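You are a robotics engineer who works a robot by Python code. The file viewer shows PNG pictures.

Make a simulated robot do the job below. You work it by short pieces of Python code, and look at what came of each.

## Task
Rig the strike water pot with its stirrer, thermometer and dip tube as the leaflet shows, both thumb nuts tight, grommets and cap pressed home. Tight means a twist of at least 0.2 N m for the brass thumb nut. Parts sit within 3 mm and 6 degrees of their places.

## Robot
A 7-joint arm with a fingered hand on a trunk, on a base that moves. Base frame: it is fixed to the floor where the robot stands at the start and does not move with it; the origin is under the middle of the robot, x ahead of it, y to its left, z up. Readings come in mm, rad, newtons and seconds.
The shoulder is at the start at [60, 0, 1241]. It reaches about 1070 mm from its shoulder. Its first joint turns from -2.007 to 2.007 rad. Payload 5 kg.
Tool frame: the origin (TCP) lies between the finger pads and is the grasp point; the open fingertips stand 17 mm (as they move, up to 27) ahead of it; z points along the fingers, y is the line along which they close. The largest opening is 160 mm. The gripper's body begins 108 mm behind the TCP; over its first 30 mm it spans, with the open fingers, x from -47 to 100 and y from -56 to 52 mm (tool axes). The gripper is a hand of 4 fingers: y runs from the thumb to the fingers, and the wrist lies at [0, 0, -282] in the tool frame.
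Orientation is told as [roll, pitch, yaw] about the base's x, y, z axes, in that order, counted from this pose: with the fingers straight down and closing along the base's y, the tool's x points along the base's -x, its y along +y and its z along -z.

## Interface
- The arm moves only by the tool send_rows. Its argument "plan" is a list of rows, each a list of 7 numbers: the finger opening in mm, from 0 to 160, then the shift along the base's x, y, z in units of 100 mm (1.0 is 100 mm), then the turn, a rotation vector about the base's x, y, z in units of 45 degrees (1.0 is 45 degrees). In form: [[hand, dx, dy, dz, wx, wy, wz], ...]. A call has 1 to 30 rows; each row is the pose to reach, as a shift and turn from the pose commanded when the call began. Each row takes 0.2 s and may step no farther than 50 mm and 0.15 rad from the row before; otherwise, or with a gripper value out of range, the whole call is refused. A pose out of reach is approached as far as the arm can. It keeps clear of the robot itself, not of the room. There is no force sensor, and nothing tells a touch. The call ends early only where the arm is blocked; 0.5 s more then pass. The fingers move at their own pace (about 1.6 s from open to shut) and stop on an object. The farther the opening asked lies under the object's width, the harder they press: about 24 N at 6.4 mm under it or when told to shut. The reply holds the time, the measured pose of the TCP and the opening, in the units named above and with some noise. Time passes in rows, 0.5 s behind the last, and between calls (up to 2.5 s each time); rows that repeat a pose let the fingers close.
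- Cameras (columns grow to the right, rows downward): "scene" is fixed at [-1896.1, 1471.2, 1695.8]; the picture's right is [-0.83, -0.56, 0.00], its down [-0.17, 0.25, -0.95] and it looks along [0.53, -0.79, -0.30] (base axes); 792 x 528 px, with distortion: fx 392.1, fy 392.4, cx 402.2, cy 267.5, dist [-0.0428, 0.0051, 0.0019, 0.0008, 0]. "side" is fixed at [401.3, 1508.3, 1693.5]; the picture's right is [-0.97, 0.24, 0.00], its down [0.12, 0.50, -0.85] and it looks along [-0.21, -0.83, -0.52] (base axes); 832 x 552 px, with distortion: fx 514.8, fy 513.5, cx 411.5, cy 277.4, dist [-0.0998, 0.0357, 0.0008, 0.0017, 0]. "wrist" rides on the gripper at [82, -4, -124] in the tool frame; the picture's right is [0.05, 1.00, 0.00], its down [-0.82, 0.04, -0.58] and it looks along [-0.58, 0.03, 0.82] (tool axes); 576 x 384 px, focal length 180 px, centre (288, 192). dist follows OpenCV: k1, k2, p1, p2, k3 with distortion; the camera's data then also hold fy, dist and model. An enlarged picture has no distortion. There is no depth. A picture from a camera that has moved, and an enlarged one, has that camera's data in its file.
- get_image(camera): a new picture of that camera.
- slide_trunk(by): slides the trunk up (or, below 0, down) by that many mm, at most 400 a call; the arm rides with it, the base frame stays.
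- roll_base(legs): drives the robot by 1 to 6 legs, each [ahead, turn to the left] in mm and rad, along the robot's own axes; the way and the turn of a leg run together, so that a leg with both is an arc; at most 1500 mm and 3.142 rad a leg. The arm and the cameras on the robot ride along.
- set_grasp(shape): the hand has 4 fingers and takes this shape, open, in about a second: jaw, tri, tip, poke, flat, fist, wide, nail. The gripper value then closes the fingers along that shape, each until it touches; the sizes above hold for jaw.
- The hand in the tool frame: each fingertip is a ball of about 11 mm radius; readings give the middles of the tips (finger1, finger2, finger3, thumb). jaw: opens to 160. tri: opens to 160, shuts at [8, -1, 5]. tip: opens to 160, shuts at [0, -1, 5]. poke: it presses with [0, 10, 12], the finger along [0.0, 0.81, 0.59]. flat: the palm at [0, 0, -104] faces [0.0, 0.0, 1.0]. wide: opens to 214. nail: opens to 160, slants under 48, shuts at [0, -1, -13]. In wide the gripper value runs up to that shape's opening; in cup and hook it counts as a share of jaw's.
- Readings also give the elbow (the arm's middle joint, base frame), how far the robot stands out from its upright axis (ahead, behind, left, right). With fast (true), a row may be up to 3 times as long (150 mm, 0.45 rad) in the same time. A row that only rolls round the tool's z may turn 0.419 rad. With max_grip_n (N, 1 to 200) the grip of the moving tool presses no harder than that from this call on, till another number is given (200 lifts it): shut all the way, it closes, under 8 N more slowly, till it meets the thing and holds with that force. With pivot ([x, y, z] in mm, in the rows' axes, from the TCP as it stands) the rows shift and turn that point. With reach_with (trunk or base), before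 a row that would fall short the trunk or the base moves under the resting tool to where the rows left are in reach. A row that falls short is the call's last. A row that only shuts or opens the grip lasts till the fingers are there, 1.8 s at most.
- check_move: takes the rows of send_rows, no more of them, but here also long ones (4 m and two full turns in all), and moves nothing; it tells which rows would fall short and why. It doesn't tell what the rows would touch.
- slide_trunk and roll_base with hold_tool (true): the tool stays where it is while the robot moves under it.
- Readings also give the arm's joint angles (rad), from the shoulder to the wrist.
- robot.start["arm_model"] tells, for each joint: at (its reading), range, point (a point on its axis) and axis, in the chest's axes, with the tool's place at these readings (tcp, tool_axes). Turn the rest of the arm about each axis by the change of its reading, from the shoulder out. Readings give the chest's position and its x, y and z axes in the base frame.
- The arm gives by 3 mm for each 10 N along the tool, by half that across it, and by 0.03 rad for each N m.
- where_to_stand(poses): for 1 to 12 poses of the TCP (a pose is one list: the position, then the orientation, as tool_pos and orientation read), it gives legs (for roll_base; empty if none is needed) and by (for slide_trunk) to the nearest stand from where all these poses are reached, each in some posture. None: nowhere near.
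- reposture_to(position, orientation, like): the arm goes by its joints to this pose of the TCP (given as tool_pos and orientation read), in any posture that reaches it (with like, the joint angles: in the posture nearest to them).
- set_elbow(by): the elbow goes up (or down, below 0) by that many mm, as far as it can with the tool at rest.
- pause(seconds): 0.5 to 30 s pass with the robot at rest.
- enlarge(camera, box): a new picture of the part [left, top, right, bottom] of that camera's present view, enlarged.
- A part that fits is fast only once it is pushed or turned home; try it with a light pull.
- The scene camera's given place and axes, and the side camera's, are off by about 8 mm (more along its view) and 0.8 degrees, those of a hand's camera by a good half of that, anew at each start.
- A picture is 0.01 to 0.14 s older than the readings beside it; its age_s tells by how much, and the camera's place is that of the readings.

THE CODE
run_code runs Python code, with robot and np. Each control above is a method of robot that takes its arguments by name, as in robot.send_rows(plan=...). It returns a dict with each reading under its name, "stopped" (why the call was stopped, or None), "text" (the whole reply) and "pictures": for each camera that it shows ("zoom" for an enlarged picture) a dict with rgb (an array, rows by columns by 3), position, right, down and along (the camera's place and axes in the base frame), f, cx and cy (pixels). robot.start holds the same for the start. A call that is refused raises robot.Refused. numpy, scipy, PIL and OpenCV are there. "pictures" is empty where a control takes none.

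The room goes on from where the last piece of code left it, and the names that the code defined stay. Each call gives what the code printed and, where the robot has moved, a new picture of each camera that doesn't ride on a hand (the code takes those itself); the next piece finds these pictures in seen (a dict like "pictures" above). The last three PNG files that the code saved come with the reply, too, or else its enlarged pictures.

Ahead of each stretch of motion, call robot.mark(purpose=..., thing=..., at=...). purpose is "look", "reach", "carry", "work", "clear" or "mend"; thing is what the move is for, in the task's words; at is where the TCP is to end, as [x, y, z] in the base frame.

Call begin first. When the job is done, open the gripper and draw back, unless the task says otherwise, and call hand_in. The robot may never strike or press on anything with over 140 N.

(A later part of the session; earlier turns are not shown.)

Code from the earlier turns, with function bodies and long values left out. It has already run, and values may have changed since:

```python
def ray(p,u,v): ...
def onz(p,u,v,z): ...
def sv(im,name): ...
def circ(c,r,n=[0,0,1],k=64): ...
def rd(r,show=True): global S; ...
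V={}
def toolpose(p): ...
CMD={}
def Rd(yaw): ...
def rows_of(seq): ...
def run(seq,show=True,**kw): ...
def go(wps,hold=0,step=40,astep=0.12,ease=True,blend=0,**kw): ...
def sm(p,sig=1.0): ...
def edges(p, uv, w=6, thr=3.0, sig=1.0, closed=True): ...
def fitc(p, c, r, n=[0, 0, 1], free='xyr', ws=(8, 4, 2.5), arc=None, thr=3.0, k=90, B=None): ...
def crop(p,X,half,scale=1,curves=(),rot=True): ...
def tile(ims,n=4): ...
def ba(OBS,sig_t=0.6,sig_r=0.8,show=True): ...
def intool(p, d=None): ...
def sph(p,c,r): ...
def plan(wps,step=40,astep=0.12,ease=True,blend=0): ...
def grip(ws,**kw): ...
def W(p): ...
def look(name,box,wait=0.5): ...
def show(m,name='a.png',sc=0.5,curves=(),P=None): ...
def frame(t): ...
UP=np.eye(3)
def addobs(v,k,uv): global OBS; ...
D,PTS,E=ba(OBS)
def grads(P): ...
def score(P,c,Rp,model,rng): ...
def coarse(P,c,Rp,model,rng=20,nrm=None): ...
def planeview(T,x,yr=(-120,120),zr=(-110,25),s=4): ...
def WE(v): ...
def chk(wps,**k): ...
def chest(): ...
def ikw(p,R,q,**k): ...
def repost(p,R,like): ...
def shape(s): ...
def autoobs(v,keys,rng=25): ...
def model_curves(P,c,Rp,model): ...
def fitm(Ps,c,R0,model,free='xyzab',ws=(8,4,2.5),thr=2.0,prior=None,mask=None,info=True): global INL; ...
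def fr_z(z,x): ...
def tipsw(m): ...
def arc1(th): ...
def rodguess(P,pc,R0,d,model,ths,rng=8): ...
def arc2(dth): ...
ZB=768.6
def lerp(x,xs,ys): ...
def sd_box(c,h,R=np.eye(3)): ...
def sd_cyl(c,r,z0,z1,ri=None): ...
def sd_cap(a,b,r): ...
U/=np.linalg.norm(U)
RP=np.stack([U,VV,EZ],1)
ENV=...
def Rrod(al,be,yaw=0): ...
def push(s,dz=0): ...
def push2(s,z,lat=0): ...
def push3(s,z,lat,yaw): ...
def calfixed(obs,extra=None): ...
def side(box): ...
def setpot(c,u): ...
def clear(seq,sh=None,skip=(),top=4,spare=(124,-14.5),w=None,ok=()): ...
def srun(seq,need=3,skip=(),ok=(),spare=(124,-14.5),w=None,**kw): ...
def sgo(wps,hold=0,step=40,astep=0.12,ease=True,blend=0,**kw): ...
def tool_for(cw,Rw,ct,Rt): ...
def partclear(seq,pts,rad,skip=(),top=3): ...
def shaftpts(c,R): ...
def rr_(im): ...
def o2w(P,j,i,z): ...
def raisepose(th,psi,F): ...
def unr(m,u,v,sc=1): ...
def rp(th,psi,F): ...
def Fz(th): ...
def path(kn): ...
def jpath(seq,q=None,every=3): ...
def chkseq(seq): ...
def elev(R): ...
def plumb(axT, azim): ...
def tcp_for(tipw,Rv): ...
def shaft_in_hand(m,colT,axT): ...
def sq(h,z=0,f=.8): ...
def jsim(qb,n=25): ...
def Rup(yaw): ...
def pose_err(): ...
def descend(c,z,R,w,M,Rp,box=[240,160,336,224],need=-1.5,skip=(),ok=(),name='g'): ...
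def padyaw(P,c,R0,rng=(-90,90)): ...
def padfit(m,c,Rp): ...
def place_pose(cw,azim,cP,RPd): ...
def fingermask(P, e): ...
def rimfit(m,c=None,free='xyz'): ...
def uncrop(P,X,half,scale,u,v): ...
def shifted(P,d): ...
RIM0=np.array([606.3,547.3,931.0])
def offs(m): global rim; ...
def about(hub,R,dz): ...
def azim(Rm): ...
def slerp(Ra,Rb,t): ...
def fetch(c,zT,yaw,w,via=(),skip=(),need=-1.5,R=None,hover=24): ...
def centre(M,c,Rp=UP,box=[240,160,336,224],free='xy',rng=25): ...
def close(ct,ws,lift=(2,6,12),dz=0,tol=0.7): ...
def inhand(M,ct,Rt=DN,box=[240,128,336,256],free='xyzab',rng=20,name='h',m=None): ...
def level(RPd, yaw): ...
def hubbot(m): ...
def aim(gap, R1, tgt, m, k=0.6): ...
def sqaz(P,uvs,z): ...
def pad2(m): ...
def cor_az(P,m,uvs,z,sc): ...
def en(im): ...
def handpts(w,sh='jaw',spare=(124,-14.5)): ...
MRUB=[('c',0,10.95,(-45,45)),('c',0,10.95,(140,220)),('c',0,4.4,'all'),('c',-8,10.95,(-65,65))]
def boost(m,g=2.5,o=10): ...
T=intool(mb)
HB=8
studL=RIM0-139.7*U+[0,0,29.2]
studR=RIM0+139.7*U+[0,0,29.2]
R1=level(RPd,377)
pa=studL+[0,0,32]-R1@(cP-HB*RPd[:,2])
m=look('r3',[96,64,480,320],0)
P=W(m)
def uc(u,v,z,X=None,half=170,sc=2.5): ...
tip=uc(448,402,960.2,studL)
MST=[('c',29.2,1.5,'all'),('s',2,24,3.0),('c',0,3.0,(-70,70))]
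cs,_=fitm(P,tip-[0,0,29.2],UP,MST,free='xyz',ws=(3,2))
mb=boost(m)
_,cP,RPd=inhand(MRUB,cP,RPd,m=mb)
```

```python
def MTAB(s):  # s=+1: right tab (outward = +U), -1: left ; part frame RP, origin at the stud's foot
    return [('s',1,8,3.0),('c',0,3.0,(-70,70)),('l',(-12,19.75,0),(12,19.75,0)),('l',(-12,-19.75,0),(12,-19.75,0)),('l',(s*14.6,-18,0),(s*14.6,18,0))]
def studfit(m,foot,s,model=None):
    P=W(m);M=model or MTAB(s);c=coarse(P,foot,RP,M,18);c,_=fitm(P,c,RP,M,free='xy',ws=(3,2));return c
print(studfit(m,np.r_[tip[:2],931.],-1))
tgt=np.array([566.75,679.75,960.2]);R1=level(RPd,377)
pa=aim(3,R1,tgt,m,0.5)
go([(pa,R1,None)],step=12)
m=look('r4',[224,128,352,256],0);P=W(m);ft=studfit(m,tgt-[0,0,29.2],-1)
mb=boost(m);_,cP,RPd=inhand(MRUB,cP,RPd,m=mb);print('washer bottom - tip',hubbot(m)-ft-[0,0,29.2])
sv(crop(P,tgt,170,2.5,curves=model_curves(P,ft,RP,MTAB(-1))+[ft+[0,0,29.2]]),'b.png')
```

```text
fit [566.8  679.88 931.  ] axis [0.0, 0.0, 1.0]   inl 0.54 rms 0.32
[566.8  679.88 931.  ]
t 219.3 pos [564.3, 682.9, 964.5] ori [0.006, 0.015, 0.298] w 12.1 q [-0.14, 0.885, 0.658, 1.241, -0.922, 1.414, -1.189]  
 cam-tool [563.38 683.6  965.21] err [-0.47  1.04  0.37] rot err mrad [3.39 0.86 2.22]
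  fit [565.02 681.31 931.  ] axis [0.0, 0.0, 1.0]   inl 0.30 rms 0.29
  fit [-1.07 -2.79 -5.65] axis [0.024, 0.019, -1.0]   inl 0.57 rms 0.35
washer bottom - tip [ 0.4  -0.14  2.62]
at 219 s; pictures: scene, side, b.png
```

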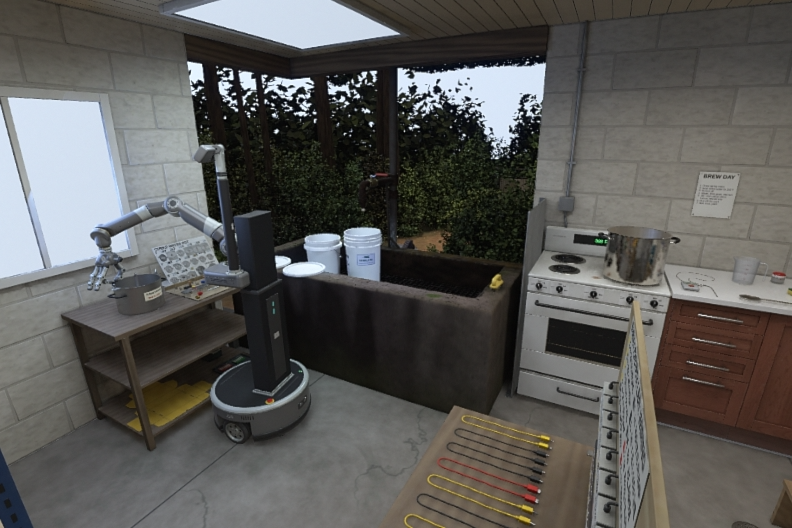

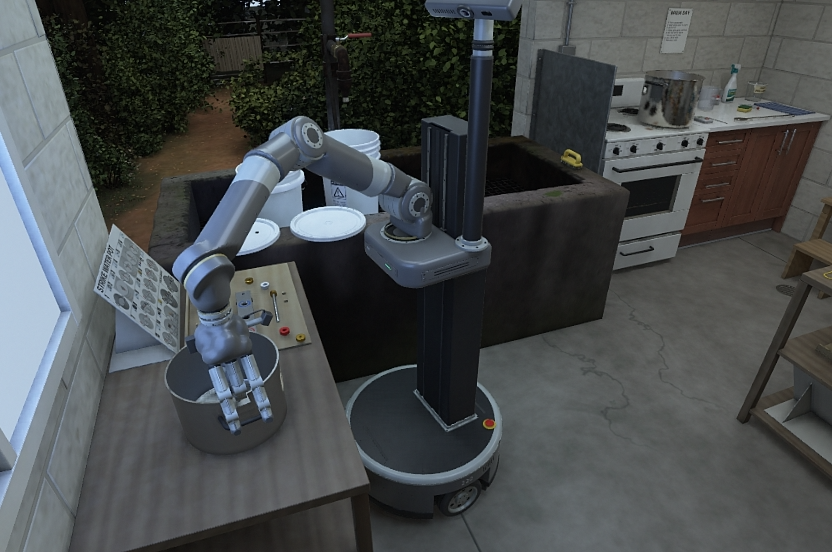

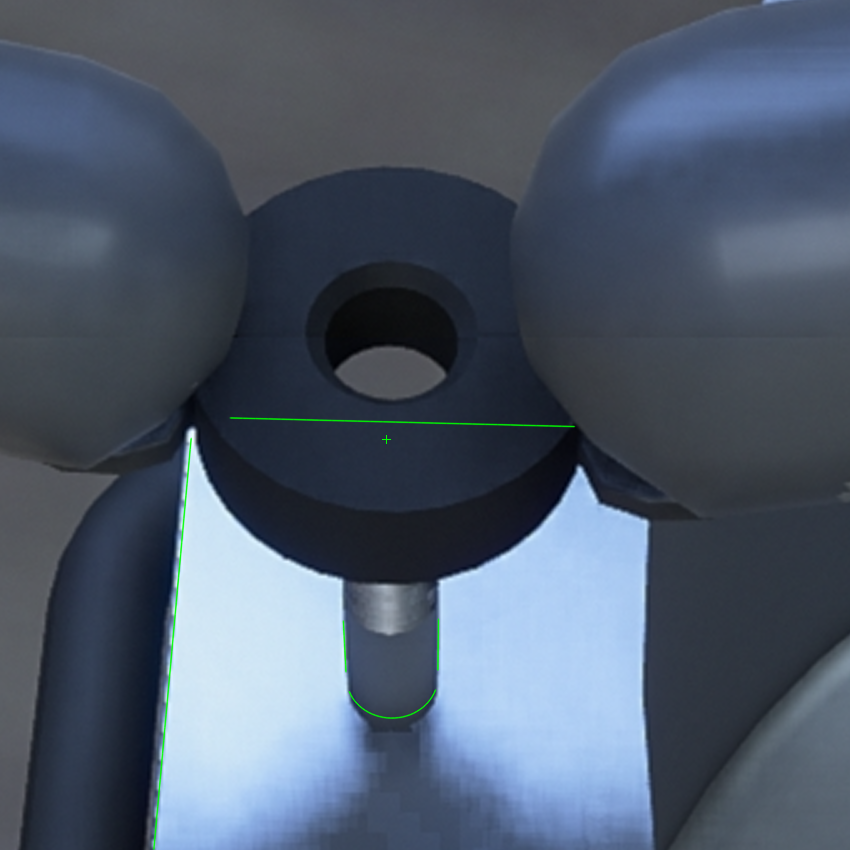

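```python
m=look('r4',[224,96,352,224],0);P=W(m);ft=studfit(m,ft,-1)
mb=boost(m);_,cP,RPd=inhand(MRUB,cP,RPd,m=mb);d=hubbot(m)-ft-[0,0,29.2];print('washer bottom - tip',d)
sv(crop(P,ft+[0,0,10],170,2.5,curves=model_curves(P,ft,RP,MTAB(-1))+[ft+[0,0,29.2]]),'b.png')
if np.hypot(*d[:2])<2:
    p=CMD['p']-np.r_[d[:2],0]*0.8
    run([(p-[0,0,h],R1,0) for h in (1,4,7,10,14)])
    m=look('r5',[224,96,352,224],0);P=W(m);ft=studfit(m,ft,-1)
    mb=boost(m);_,cP2,RP2=inhand(MRUB,cP,RPd,m=mb);print('washer bottom - tip',hubbot(m)-ft-[0,0,29.2])
    show(m,'a.png',1)
```

```text
fit [564.95 681.55 931.  ] axis [0.0, 0.0, 1.0]   inl 0.28 rms 0.27
  fit [-1.12 -2.77 -5.57] axis [0.025, 0.02, -1.0]   inl 0.57 rms 0.30
washer bottom - tip [ 0.52 -0.35  2.55]
t 220.6 pos [563.0, 683.8, 950.5] ori [0.006, 0.015, 0.298] w 12.1 q [-0.141, 0.899, 0.653, 1.251, -0.922, 1.384, -1.171]  
 cam-tool [563.15 683.09 951.33] err [-0.29  0.26  0.49] rot err mrad [ 4.22 -0.45  2.13]
  fit [564.6 680.1 931. ] axis [0.0, 0.0, 1.0]   inl 0.32 rms 0.42
  fit [-1.06 -2.97 -5.41] axis [0.035, -0.017, -0.999]   inl 0.49 rms 0.17
washer bottom - tip [  0.64   0.59 -11.33]
at 221 s; pictures: scene, side, b.png, a.png
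```

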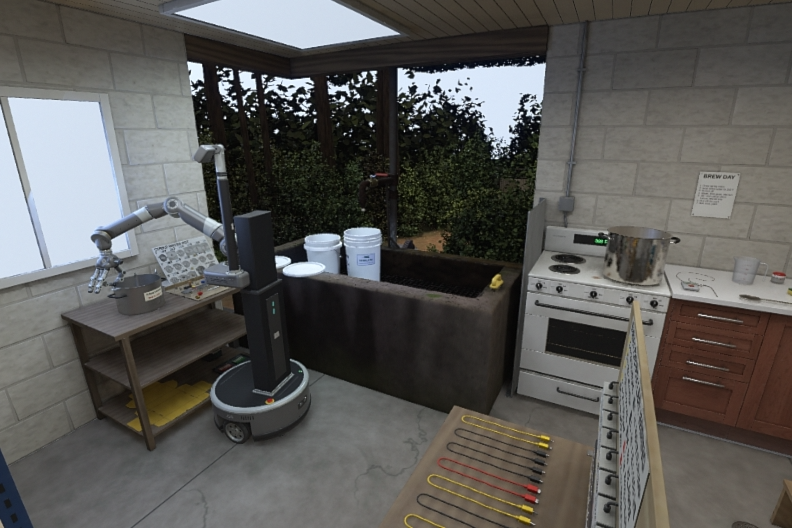

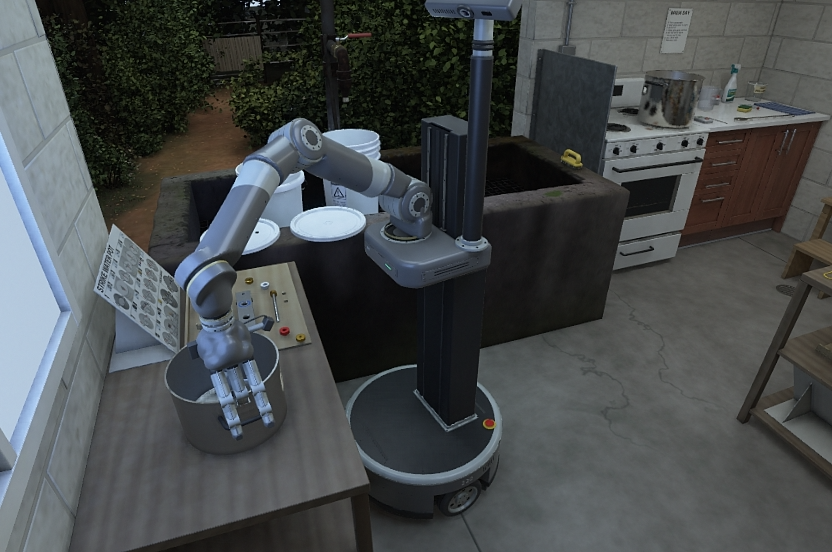

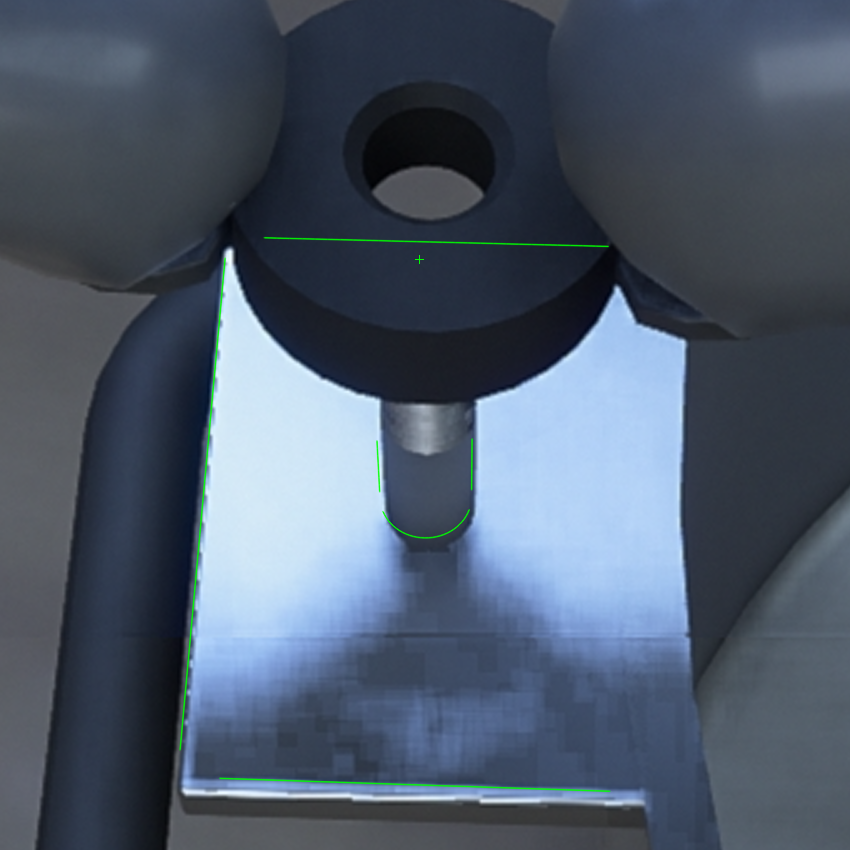

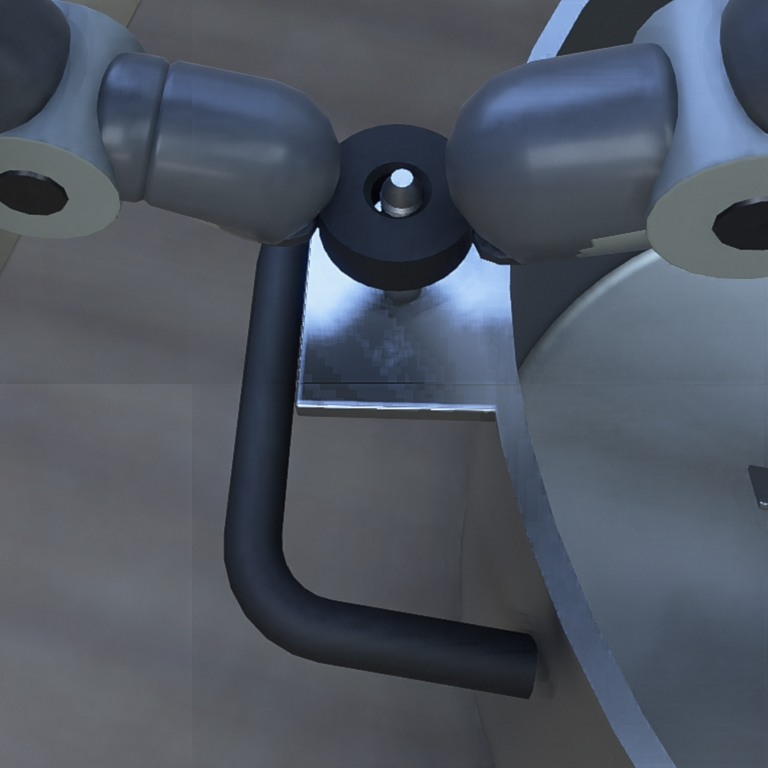

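```python
p=CMD['p']+[-0.7,-0.7,0]
run([(p-[0,0,h],R1,0) for h in (4,9,14,17)],show=False)
robot.mark(purpose='clear',thing='rubber washer',at=[563,682,1000])
p=CMD['p'];run([(p,R1,32)],show=False)
m=look('r6',[224,96,352,224],0);show(m,'a.png',1);print(S['fingertips'],S['tool_pos'])
for yaw in range(90,450,10):
    print(yaw,end=' ');q=[(PTS['rubR']*[1,1,0]+[0,0,ZB-0.5],Rd(yaw),32)]
    import io,contextlib
    with contextlib.redirect_stdout(io.StringIO()): d2=clear(q,skip=('board','table','rubR'),top=2,spare=(110,-6))
    print('curl %.1f'%d2,end=' ');clear(q,skip=('board','table','rubR'),top=3)
```

```text
[[30.2, 123.9, -15.3], [0.1, 25.9, -11.9], [-29.2, 120.1, -11.0], [1.0, -29.5, -14.2]] [562.9, 683.2, 933.9]
90 curl -13.5   clear: f3-bar -12.8@0, f1-bar -12.8@0, th-dip -12.5@0
100 curl -13.5   clear: f3-bar -12.8@0, th-dip -12.5@0, th-rail -8.4@0
110 curl -13.5   clear: f3-bar -12.8@0, th-dip -12.5@0, th-rail -7.2@0
120 curl -13.5   clear: th-dip -13.2@0, f3-bar -12.8@0, th-rail -4.1@0
130 curl -13.7   clear: th-dip -13.7@0, f2-therm -2.3@0, f3-bar -1.4@0
140 curl -9.6   clear: th-dip -9.6@0, f1-therm -9.3@0, f2-therm 3.0@0
150 curl -3.3   clear: th-dip -3.3@0, f1-therm -1.7@0, f2-thcA 6.0@0
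160 curl -0.7   clear: th-dip 3.0@0, f3-therm 5.1@0, f2-thcA 13.2@0
170 curl -11.8   clear: f3-therm -10.1@0, th-dip 8.8@0, th-gblue 17.6@0
180 curl -2.2   clear: f1-dip -0.5@0, f3-therm 1.9@0, th-gblue 7.5@0
190 curl -13.0   clear: f1-dip -11.9@0, th-gblue -2.0@0, f2-dip 12.4@0
200 curl -8.8   clear: th-gblue -8.8@0, f1-rail -3.4@0, f2-dip 3.2@0
210 curl -14.4   clear: f1-rail -11.4@0, th-gblue -9.8@0, f2-dip -5.6@0
220 curl -14.2   clear: f2-dip -13.5@0, f3-dip -9.7@0, f1-leaflet -6.4@0
230 curl -15.7   clear: f2-dip -15.7@0, f1-leaflet -14.0@0, f3-rail -8.8@0
240 curl -14.0   clear: f1-leaflet -13.9@0, f2-dip -13.4@0, f3-rail -10.6@0
250 curl -13.7   clear: f1-leaflet -13.5@0, f2-dip -12.2@0, f3-leaflet -9.8@0
260 curl -13.6   clear: f3-leaflet -12.1@0, f1-leaflet -11.8@0, f2-dip -11.6@0
270 curl -13.9   clear: f3-leaflet -13.6@0, f1-leaflet -13.1@0, f2-dip -11.0@0
280 curl -13.9   clear: f3-leaflet -13.6@0, f1-leaflet -12.7@0, f2-dip -11.0@0
290 curl -13.1   clear: f1-leaflet -12.8@0, f3-leaflet -11.8@0, f2-dip -11.4@0
300 curl -13.3   clear: f3-leaflet -13.0@0, f2-dip -12.2@0, f1-leaflet -11.7@0
310 curl -14.2   clear: f2-dip -13.3@0, f3-leaflet -13.0@0, th-therm -9.0@0
320 curl -12.7   clear: f3-leaflet -12.5@0, f1-rail -11.9@0, f2-dip -8.9@0
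330 curl -9.8   clear: f1-crA -10.2@0, f3-leaflet -8.4@0, f2-dip -2.2@0
340 curl -14.7   clear: f3-rail -8.9@0, f1-crA -5.7@0, f2-dip 4.1@0
350 curl -13.2   clear: f3-rail -6.5@0, f1-crC -2.6@0, f3-crA 5.4@0
360 curl -13.7   clear: f3-crA -10.1@0, f1-crC -3.8@0, f2-gblue 10.4@0
370 curl -8.3   clear: f3-crA -5.1@0, f1-crC -2.6@0, f2-gblue 2.7@0
380 curl -10.7   clear: f3-crC -2.6@0, f2-gblue -2.5@0, th-dip 0.3@0
390 curl -13.2   clear: th-dip -9.4@0, f1-bar -6.9@0, f3-crC -3.9@0
400 curl -16.9   clear: th-dip -16.9@0, f1-bar -12.8@0, f3-crC -1.7@0
410 curl -15.1   clear: th-dip -15.1@0, f1-bar -12.8@0, f3-bar 6.4@0
420 curl -14.0   clear: th-dip -14.0@0, f1-bar -12.8@0, f3-bar -11.7@0
430 curl -13.5   clear: th-dip -13.3@0, f3-bar -12.8@0, f1-bar -12.8@0
440 curl -13.5   clear: f3-bar -12.8@0, f1-bar -12.8@0, th-dip -12.5@0
at 223 s; pictures: scene, side, a.png
```

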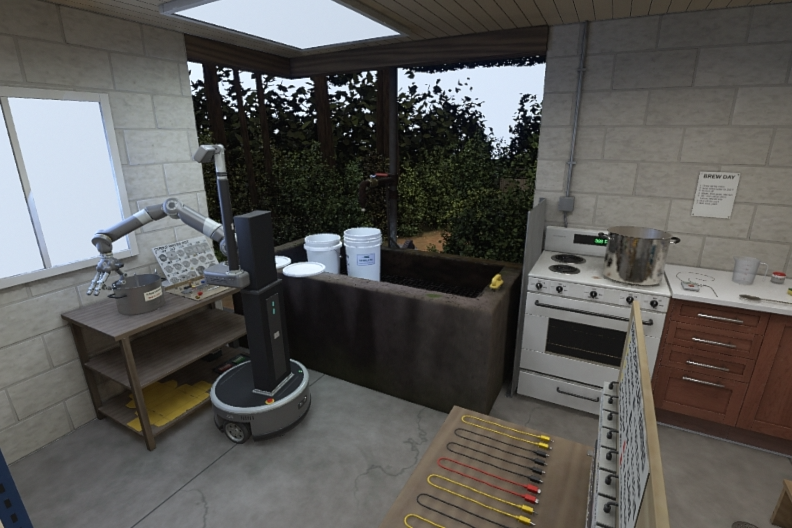

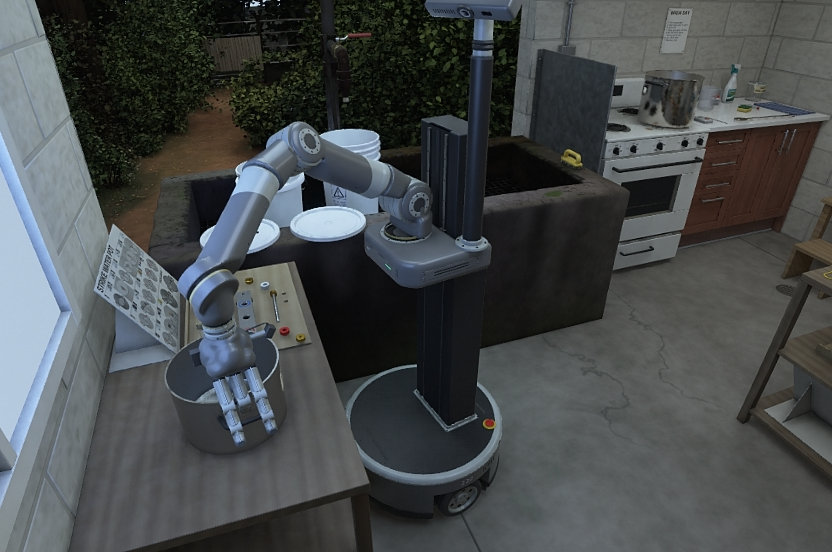

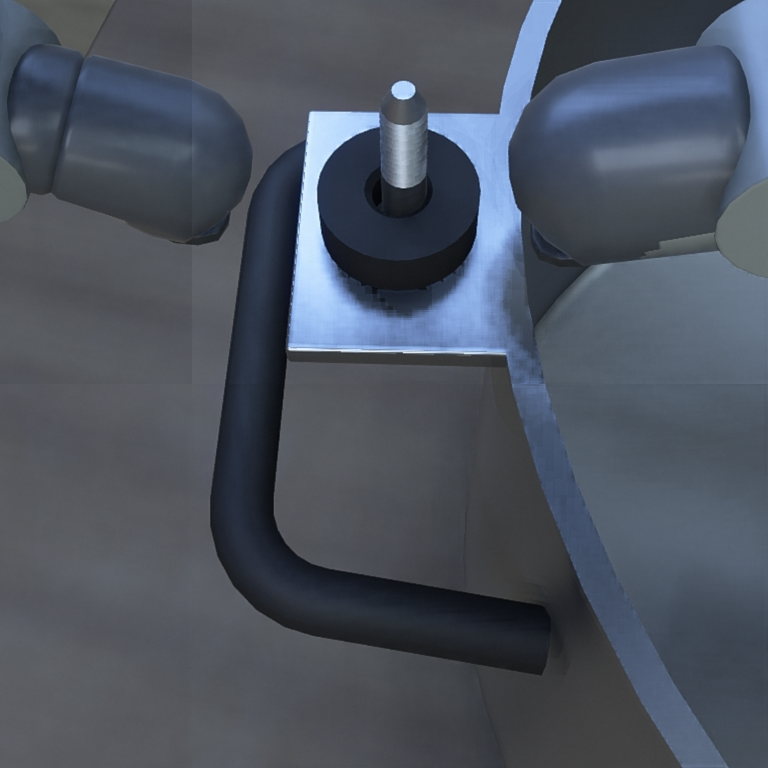

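```python
for k in ['therm','dip','thcA','dial','crA','crC','rail','gblue','bar','well','wellc']:
    f=ENV[k];print(k,[ (n,np.round(cc.cell_contents,1).tolist() if not callable(cc.cell_contents) else '') for n,cc in zip(f.__code__.co_freevars,f.__closure__)])
def quiet(f,*a,**k):
    with contextlib.redirect_stdout(io.StringIO()) as o: r=f(*a,**k)
    return r,o.getvalue().strip()
def scan(c,yaws,w,wc,z,skip,spares=((124,-14.5),(114,-6.5),(110,-3))):
    for yaw in yaws:
        o=[]
        for i,sp in enumerate(spares):
            q=[(np.r_[c[:2],z+h],Rd(yaw),w if i==0 else wc) for h in (0,5,10,15,25)];o.append(quiet(clear,q,skip=skip,top=2,spare=sp))
        print(yaw,o[0][1],'|',o[-1][1])
scan(PTS['rubR'],list(range(150,166,2))+list(range(176,186,2)),30,14,ZB-0.5,('board','table','rubR'))
show(V['n6'],'a.png',0.3)
P6=W(V['n6']);sv(crop(P6,[700,0,780],170,3),'b.png')
```

```text
therm [('a', [652.0, 5.0, 791.0]), ('b', [668.0, -140.0, 791.0]), ('r', 2.5)]
dip [('a', [737.0, 71.0, 788.6]), ('b', [759.0, -140.0, 788.6]), ('r', 5.5)]
thcA [('R', [[1.0, -0.1, 0.0], [0.1, 1.0, 0.0], [0.0, 0.0, 1.0]]), ('c', [655.5, -16.0, 779.6]), ('h', [7.0, 2.7, 11.0])]
Traceback (most recent call last):
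  File "code114", line 2, in <module>
    f=ENV[k];print(k,[ (n,np.round(cc.cell_contents,1).tolist() if not callable(cc.cell_contents) else '') for n,cc in zip(f.__code__.co_freevars,f.__closure__)])
                                                                                                                       ~~~^^^^^^^^^^^^^^^^^^^^^^^^^^^^^^^^^^^^^^
TypeError: 'NoneType' object is not iterable
at 223 s; pictures: none, as the robot has not moved
```

```python
def quiet(f,*a,**k):
    with contextlib.redirect_stdout(io.StringIO()) as o: r=f(*a,**k)
    return r,o.getvalue().strip()
def scan(c,yaws,w,wc,z,skip,spares=((124,-14.5),(114,-6.5),(110,-3))):
    for yaw in yaws:
        o=[]
        for i,sp in enumerate(spares):
            q=[(np.r_[c[:2],z+h],Rd(yaw),w if i==0 else wc) for h in (0,5,10,15,25)];o.append(quiet(clear,q,skip=skip,top=2,spare=sp))
        print(yaw,o[0][1],'|',o[-1][1])
scan(PTS['rubR'],list(range(150,166,2))+list(range(176,186,2)),30,14,ZB-0.5,('board','table','rubR'))
P6=W(V['n6']);sv(crop(P6,[700,0,780],170,3),'b.png')
```

```text
150 clear: f1-therm -4.6@2, th-dip -4.1@1 | clear: th-dip -4.2@1, f1-therm 4.2@3
152 clear: th-dip -2.8@1, f1-therm -0.5@2 | clear: th-dip -2.9@1, f3-thcA 6.3@0
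154 clear: th-dip -1.5@1, f1-therm 3.6@2 | clear: th-dip -1.6@1, f3-thcA 5.4@0
156 clear: th-dip -0.3@1, f1-therm 7.9@2 | clear: th-dip -0.3@1, f3-therm 4.1@0
158 clear: th-dip 1.0@1, f3-therm 7.7@0 | clear: th-dip 1.0@1, f3-therm 1.8@0
160 clear: th-dip 2.3@1, f3-therm 5.1@0 | clear: f3-therm -0.8@0, th-dip 2.3@1
162 clear: f3-therm 2.3@0, th-dip 3.6@1 | clear: f3-therm -3.4@0, th-dip 3.4@1
164 clear: f3-therm -0.6@0, th-dip 4.7@1 | clear: f3-therm -6.1@0, th-dip 4.6@1
176 clear: f3-therm -7.0@2, f1-dip 7.7@0 | clear: f3-therm -4.3@3, f1-dip 5.0@0
178 clear: f3-therm -3.0@2, f1-dip 3.6@0 | clear: f3-therm -0.8@3, f1-dip 1.4@0
180 clear: f1-dip -0.5@0, f3-therm 1.1@2 | clear: f1-dip -2.3@0, f3-therm 2.8@3
182 clear: f1-dip -4.7@0, f3-therm 5.3@2 | clear: f1-dip -5.8@0, f3-therm 6.5@3
184 clear: f1-dip -8.8@0, th-gblue 3.9@0 | clear: f1-dip -9.4@0, th-gblue 6.7@0
at 223 s; pictures: b.png
```

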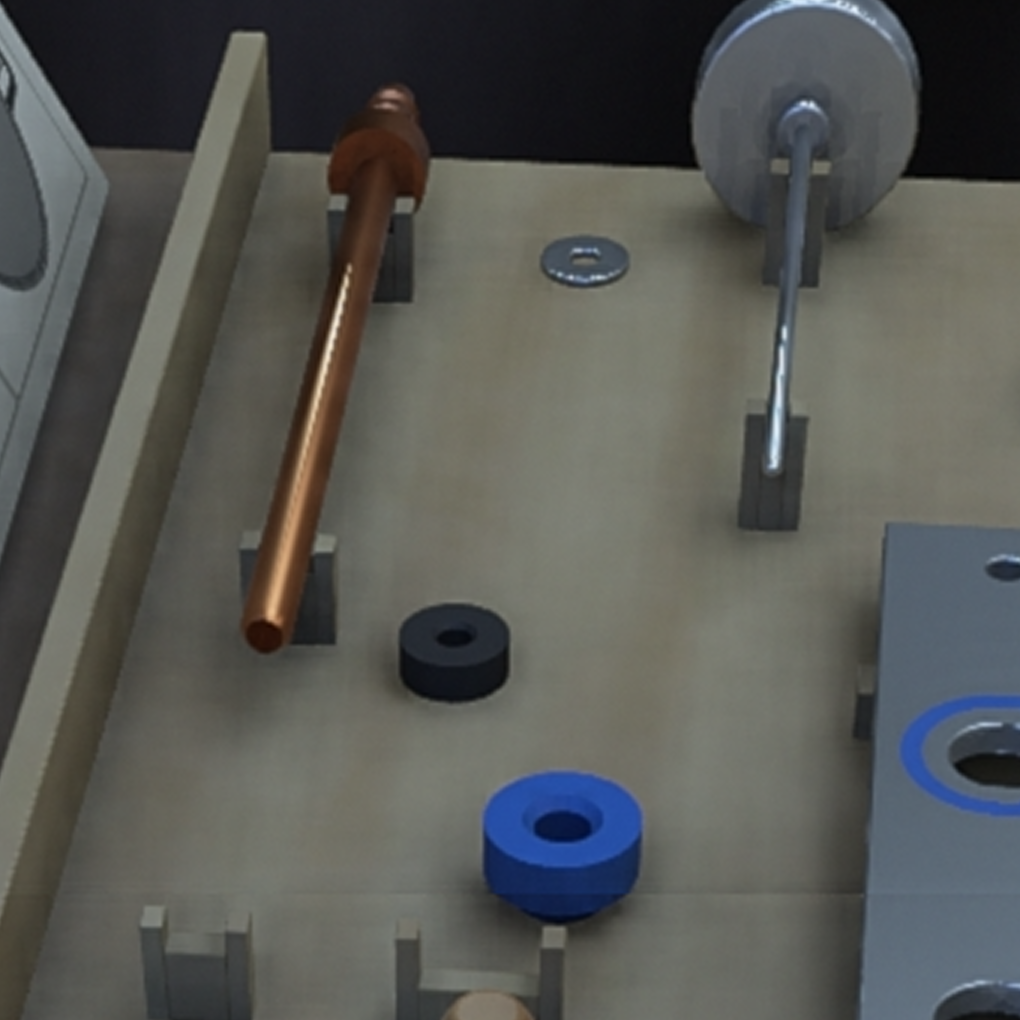

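```python
ENV['rubSL']=sd_cyl(studL,11,931,939)
robot.mark(purpose='reach',thing='rubber washer',at=[706,45,768])
c=PTS['rubR'];p=CMD['p']
seq=plan([(p+[0,0,35],None,30),([575,620,1020],Rd(350),30),([625,350,1015],Rd(260),30),([c[0]-5,c[1]+20,900],Rd(170),30),([c[0],c[1],850],Rd(158.5),30),([c[0],c[1],815],Rd(158.5),30)],step=[20,45,45,45,35,25],astep=0.145,blend=25)
print(len(seq));jpath(seq,every=8)
srun(seq,need=1.5,skip=('rubSL','tabL','pot')) if clear(seq[3:])>8 else None
m=look('r7',[32,32,544,320],0);P=W(m)
show(m,'a.png',0.45,curves=[np.array([[737,71,788.6],[759,-140,788.6]]),np.array([[652,5,791],[668,-140,791.]]),circ(c,11)],P=P)
```

```text
32
[[ 0.03  0.64  0.57  1.47 -0.74  1.34 -0.58]
 [ 0.24  0.46  0.35  1.7  -0.51  1.19  0.16]
 [ 0.38  0.59  0.06  1.65 -0.32  1.05  0.86]
 [ 0.45  0.91 -0.12  1.46 -0.11  0.91  1.36]]
  clear: th-dip 27.7@28, f2-dip 43.2@28, f1-dip 59.6@28, f3-dip 107.4@28
  clear: th-studL 11.1@0, f2-studL 13.0@0, th-dip 27.7@31, f2-dip 43.2@31
t 230.7 pos [706.0, 43.2, 811.6] ori [0.001, -0.004, 2.763] w 30.7 q [0.452, 0.916, -0.122, 1.45, -0.103, 0.918, 1.358]  
 cam-tool [705.25  46.61 811.25] err [-0.63  1.53 -3.75] rot err mrad [ 1.74  5.19 -4.17]
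at 231 s; pictures: scene, side, a.png
```

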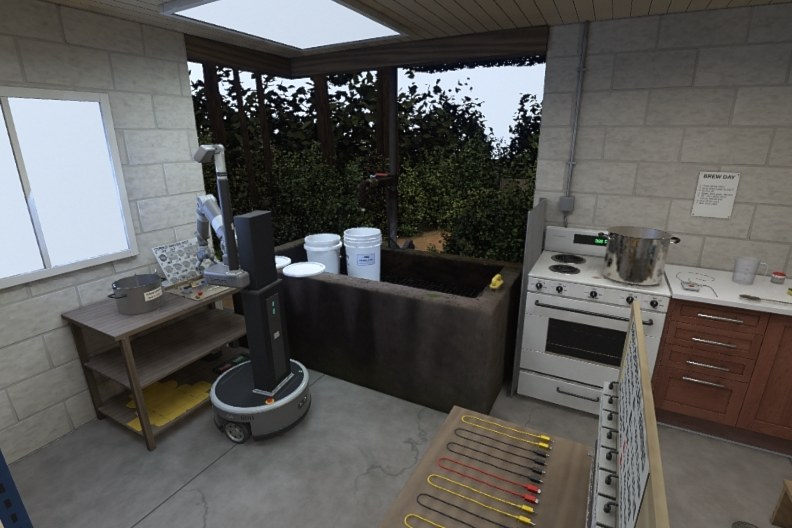

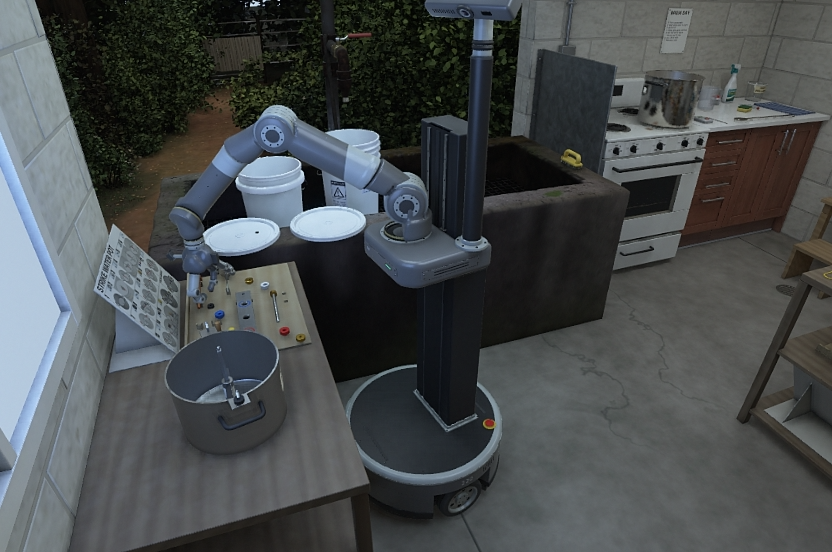

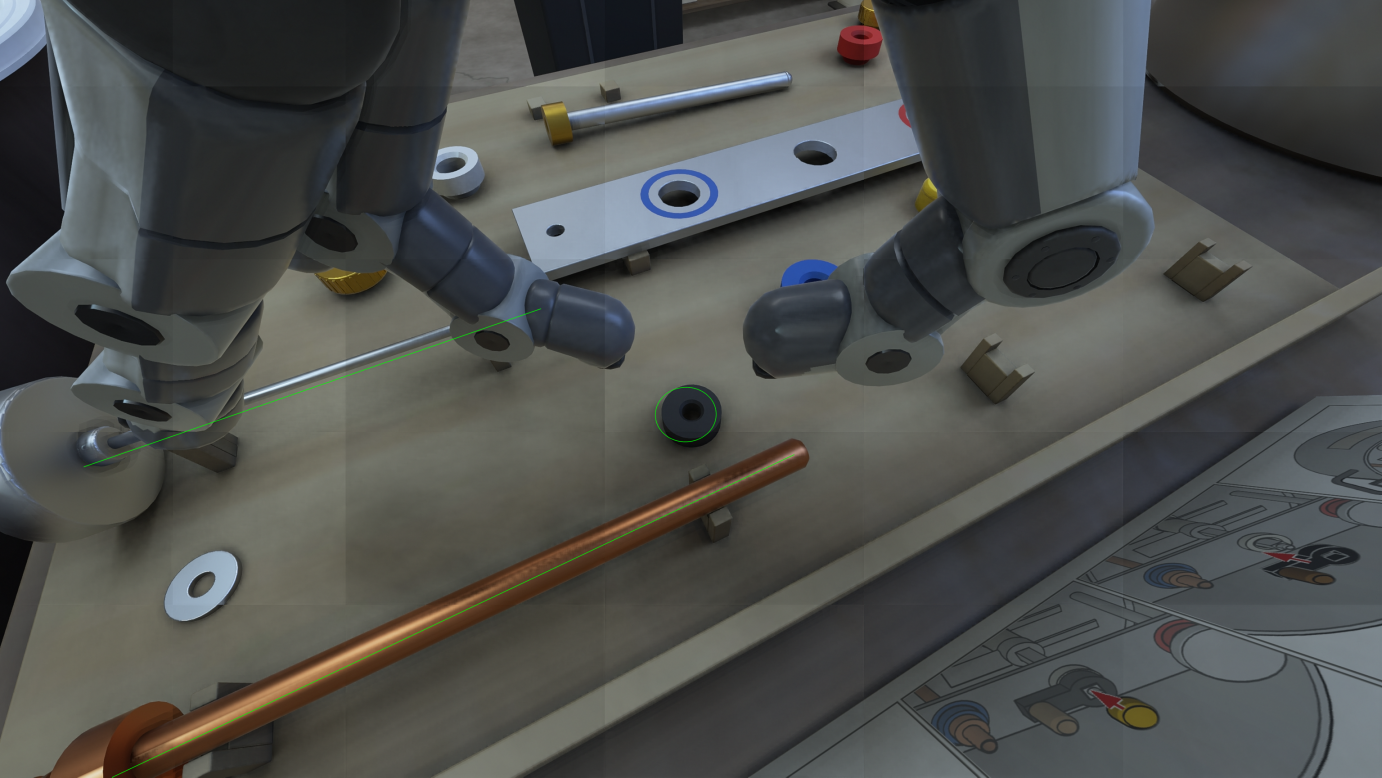

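```python
x,f,e=fitc(W(boost(m)),coarse(P,c,UP,[('c',0,10.95,'all'),('c',0,4.4,'all')],25),10.95,free='xy',ws=(3,2));cw=x[:3];print(cw,f)
def at(u,v,z,sc=0.45): return onz(P,*unr(m,u,v,sc),z)
print('dip tip',at(803,451,788.6),'dip mid',at(400,632,788.6),at(160,741,788.6))
print('therm',at(440,332,791),at(250,401,791),at(115,441,791))
T=intool(m)
for xx in (10,12,14):
    for nm,(u,v) in (('th disc',(888,361)),('f2 disc',(491,341)),('th disc edge',(943,355)),('th disc bottom',(885,385)),('f1 disc',(142,410))):
        d=ray(T,*unr(m,u,v,0.45));x0=xx+(30 if 'f1' in nm else 0);print(xx,nm,T['position']+d*(x0-T['position'][0])/d[0],end='; ')
    print()
sv(crop(P,[725,60,785],220,2),'b.png')
sv(np.asarray(side([170,260,250,330])['rgb']),'a.png')
```

```text
[705.42  47.46 776.64] 0.8333333333333334
dip tip [737.04  74.21 788.6 ] dip mid [747.34 -47.26 788.6 ] [ 752.15 -100.85  788.6 ]
therm [650.86 -32.14 791.  ] [659.64 -94.43 791.  ] [ 661.34 -133.35  791.  ]
10 th disc [ 10.   -53.57 -16.13]; 10 f2 disc [ 10.    50.94 -19.72]; 10 th disc edge [ 10.   -66.31 -19.66]; 10 th disc bottom [ 10.   -56.58  -3.93]; 10 f1 disc [ 40.   111.75 -33.64]; 
12 th disc [ 12.   -52.26 -19.1 ]; 12 f2 disc [ 12.    49.35 -22.6 ]; 12 th disc edge [ 12.   -64.65 -22.54]; 12 th disc bottom [ 12.   -55.19  -7.25]; 12 f1 disc [ 42.   106.14 -37.9 ]; 
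14 th disc [ 14.   -50.94 -22.08]; 14 f2 disc [ 14.    47.77 -25.48]; 14 th disc edge [ 14.   -62.98 -25.42]; 14 th disc bottom [ 14.   -53.8  -10.56]; 14 f1 disc [ 44.   100.54 -42.16];
at 231 s; pictures: b.png, a.png
```

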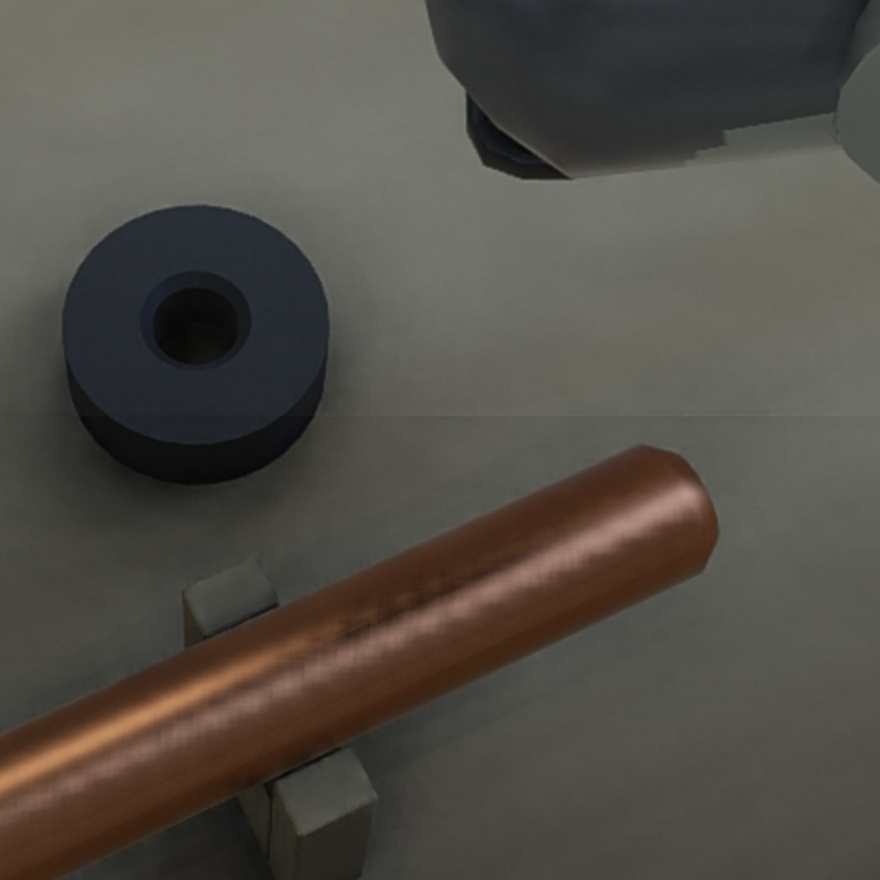

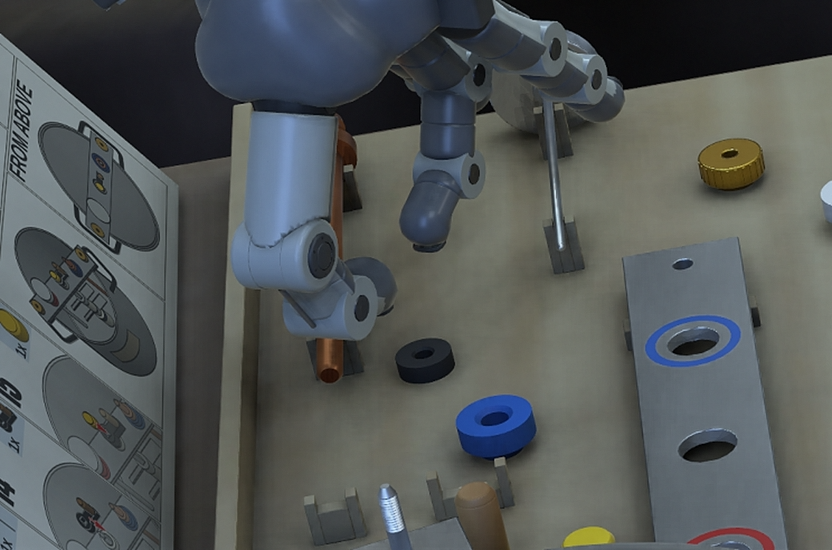

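```python
dd=cw-PTS['rubR']
ENV['dip']=sd_cap([736.6,70.5,788.6],[756,-138,788.6],5.0);ENV['therm']=sd_cap([647.5,7,791],[661.8,-135,791],2.2)
R=Rd(158.5);e=toolpose(m)[0]-CMD['p']
pt=cw*[1,1,0]+R@np.array([-1.6,1.0,0])-0.6*np.r_[e[:2],0]
sgo([(pt+[0,0,ZB+30],R,30)],step=10,need=0,skip=('rubR','board','table'))
m=look('r8',[160,96,416,256],0);P=W(m);T=intool(m);p,Rt=toolpose(m)
x,f,e=fitc(W(boost(m)),coarse(P,cw,UP,[('c',0,10.95,'all'),('c',0,4.4,'all')],25),10.95,free='xy',ws=(3,2));print('washer in tool',(x[:3]-p)@Rt,f)
show(m,'a.png',0.8)
sv(np.asarray(side([170,270,250,330])['rgb']),'b.png')
```

```text
clear: th-dip 15.4@1, f3-therm 19.0@1, f1-therm 24.0@1, f2-thcA 25.5@1
t 231.4 pos [704.2, 44.5, 796.6] ori [0.001, -0.004, 2.763] w 30.7 q [0.454, 0.941, -0.12, 1.454, -0.091, 0.887, 1.363]  
 cam-tool [704.61  46.75 797.22] err [ 0.67  0.55 -1.38] rot err mrad [ 3.14  4.36 -2.43]
washer in tool [ 0.51 -1.15 20.58] 0.5333333333333333
at 231 s; pictures: scene, side, a.png, b.png
```

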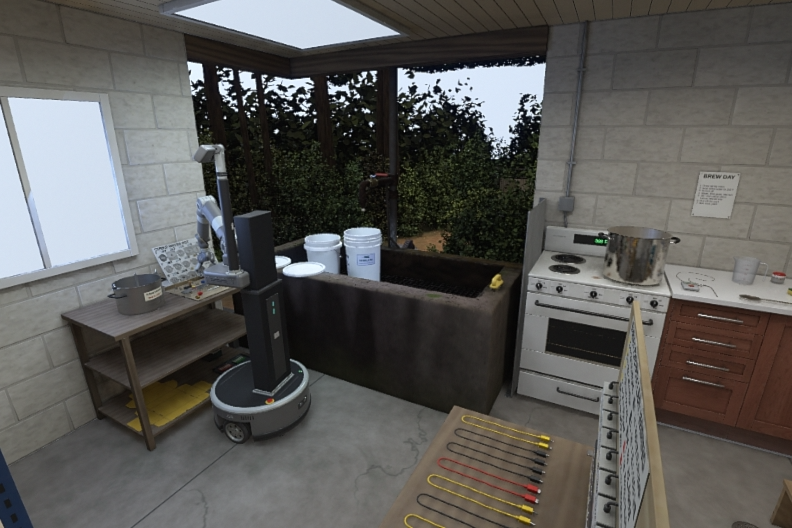

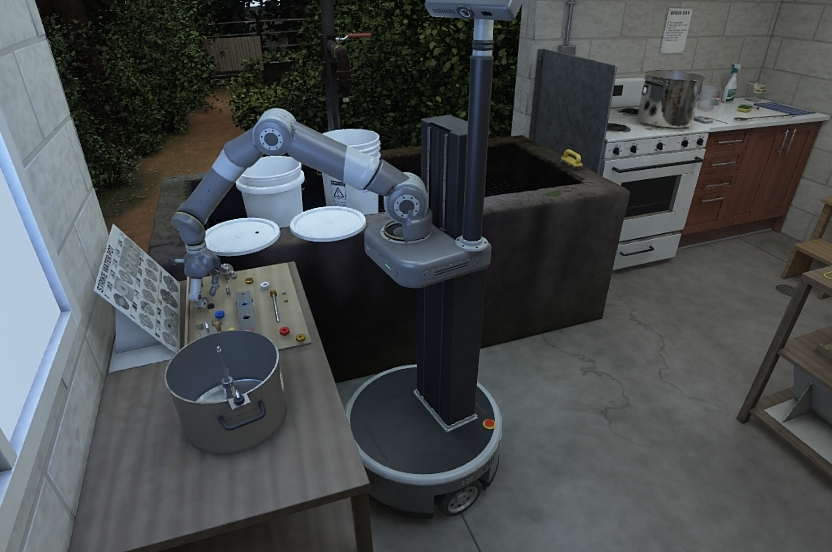

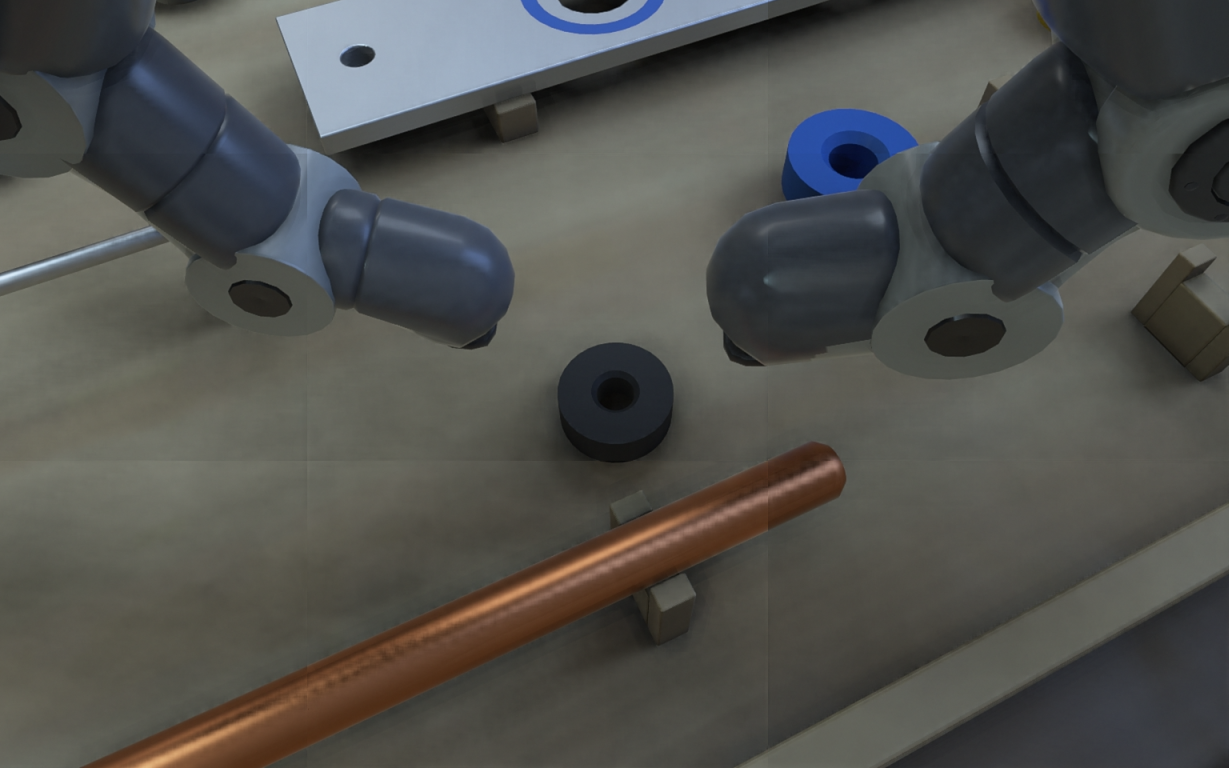

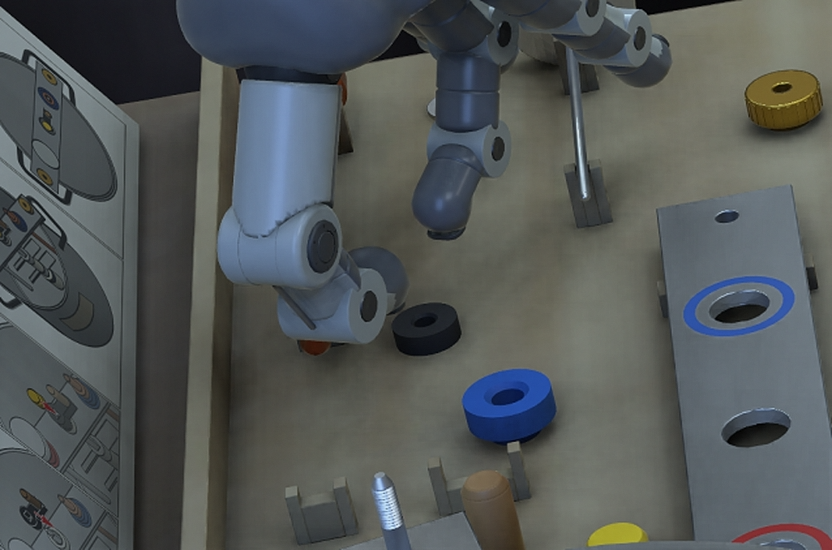

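```python
tp=onz(P,*unr(m,830,468,0.8),788.6);print('tube end in tool',(tp-p)@Rt)
p1=CMD['p']+R@np.array([-1.2,0,0]);p1[2]=ZB+0.3
go([(p1,R,30)],step=7)
m,ct=centre(MRUB,cw,box=[240,160,336,224])
m2=look('r9',[128,96,448,256],0);show(m2,'a.png',0.7)
sv(np.asarray(side([170,270,250,330])['rgb']),'b.png')
```

```text
tube end in tool [ 20.58 -37.55   8.56]
t 233.0 pos [702.8, 45.8, 768.7] ori [0.001, -0.002, 2.763] w 30.7 q [0.454, 0.986, -0.117, 1.449, -0.068, 0.836, 1.375]  
 cam-tool [703.59  46.99 768.72] err [ 0.76  0.35 -0.18] rot err mrad [ 0.74  3.85 -2.97]
  fit [ 3.46 -0.05 -7.93] axis [-0.004, 0.001, -1.0]   inl 0.38 rms 0.46
  tips [[30.2, 123.9, -15.3], [0.1, 25.9, -11.9], [-30.1, 123.3, -14.9], [-0.4, -28.2, -13.7]]
at 233 s; pictures: scene, side, a.png, b.png
```

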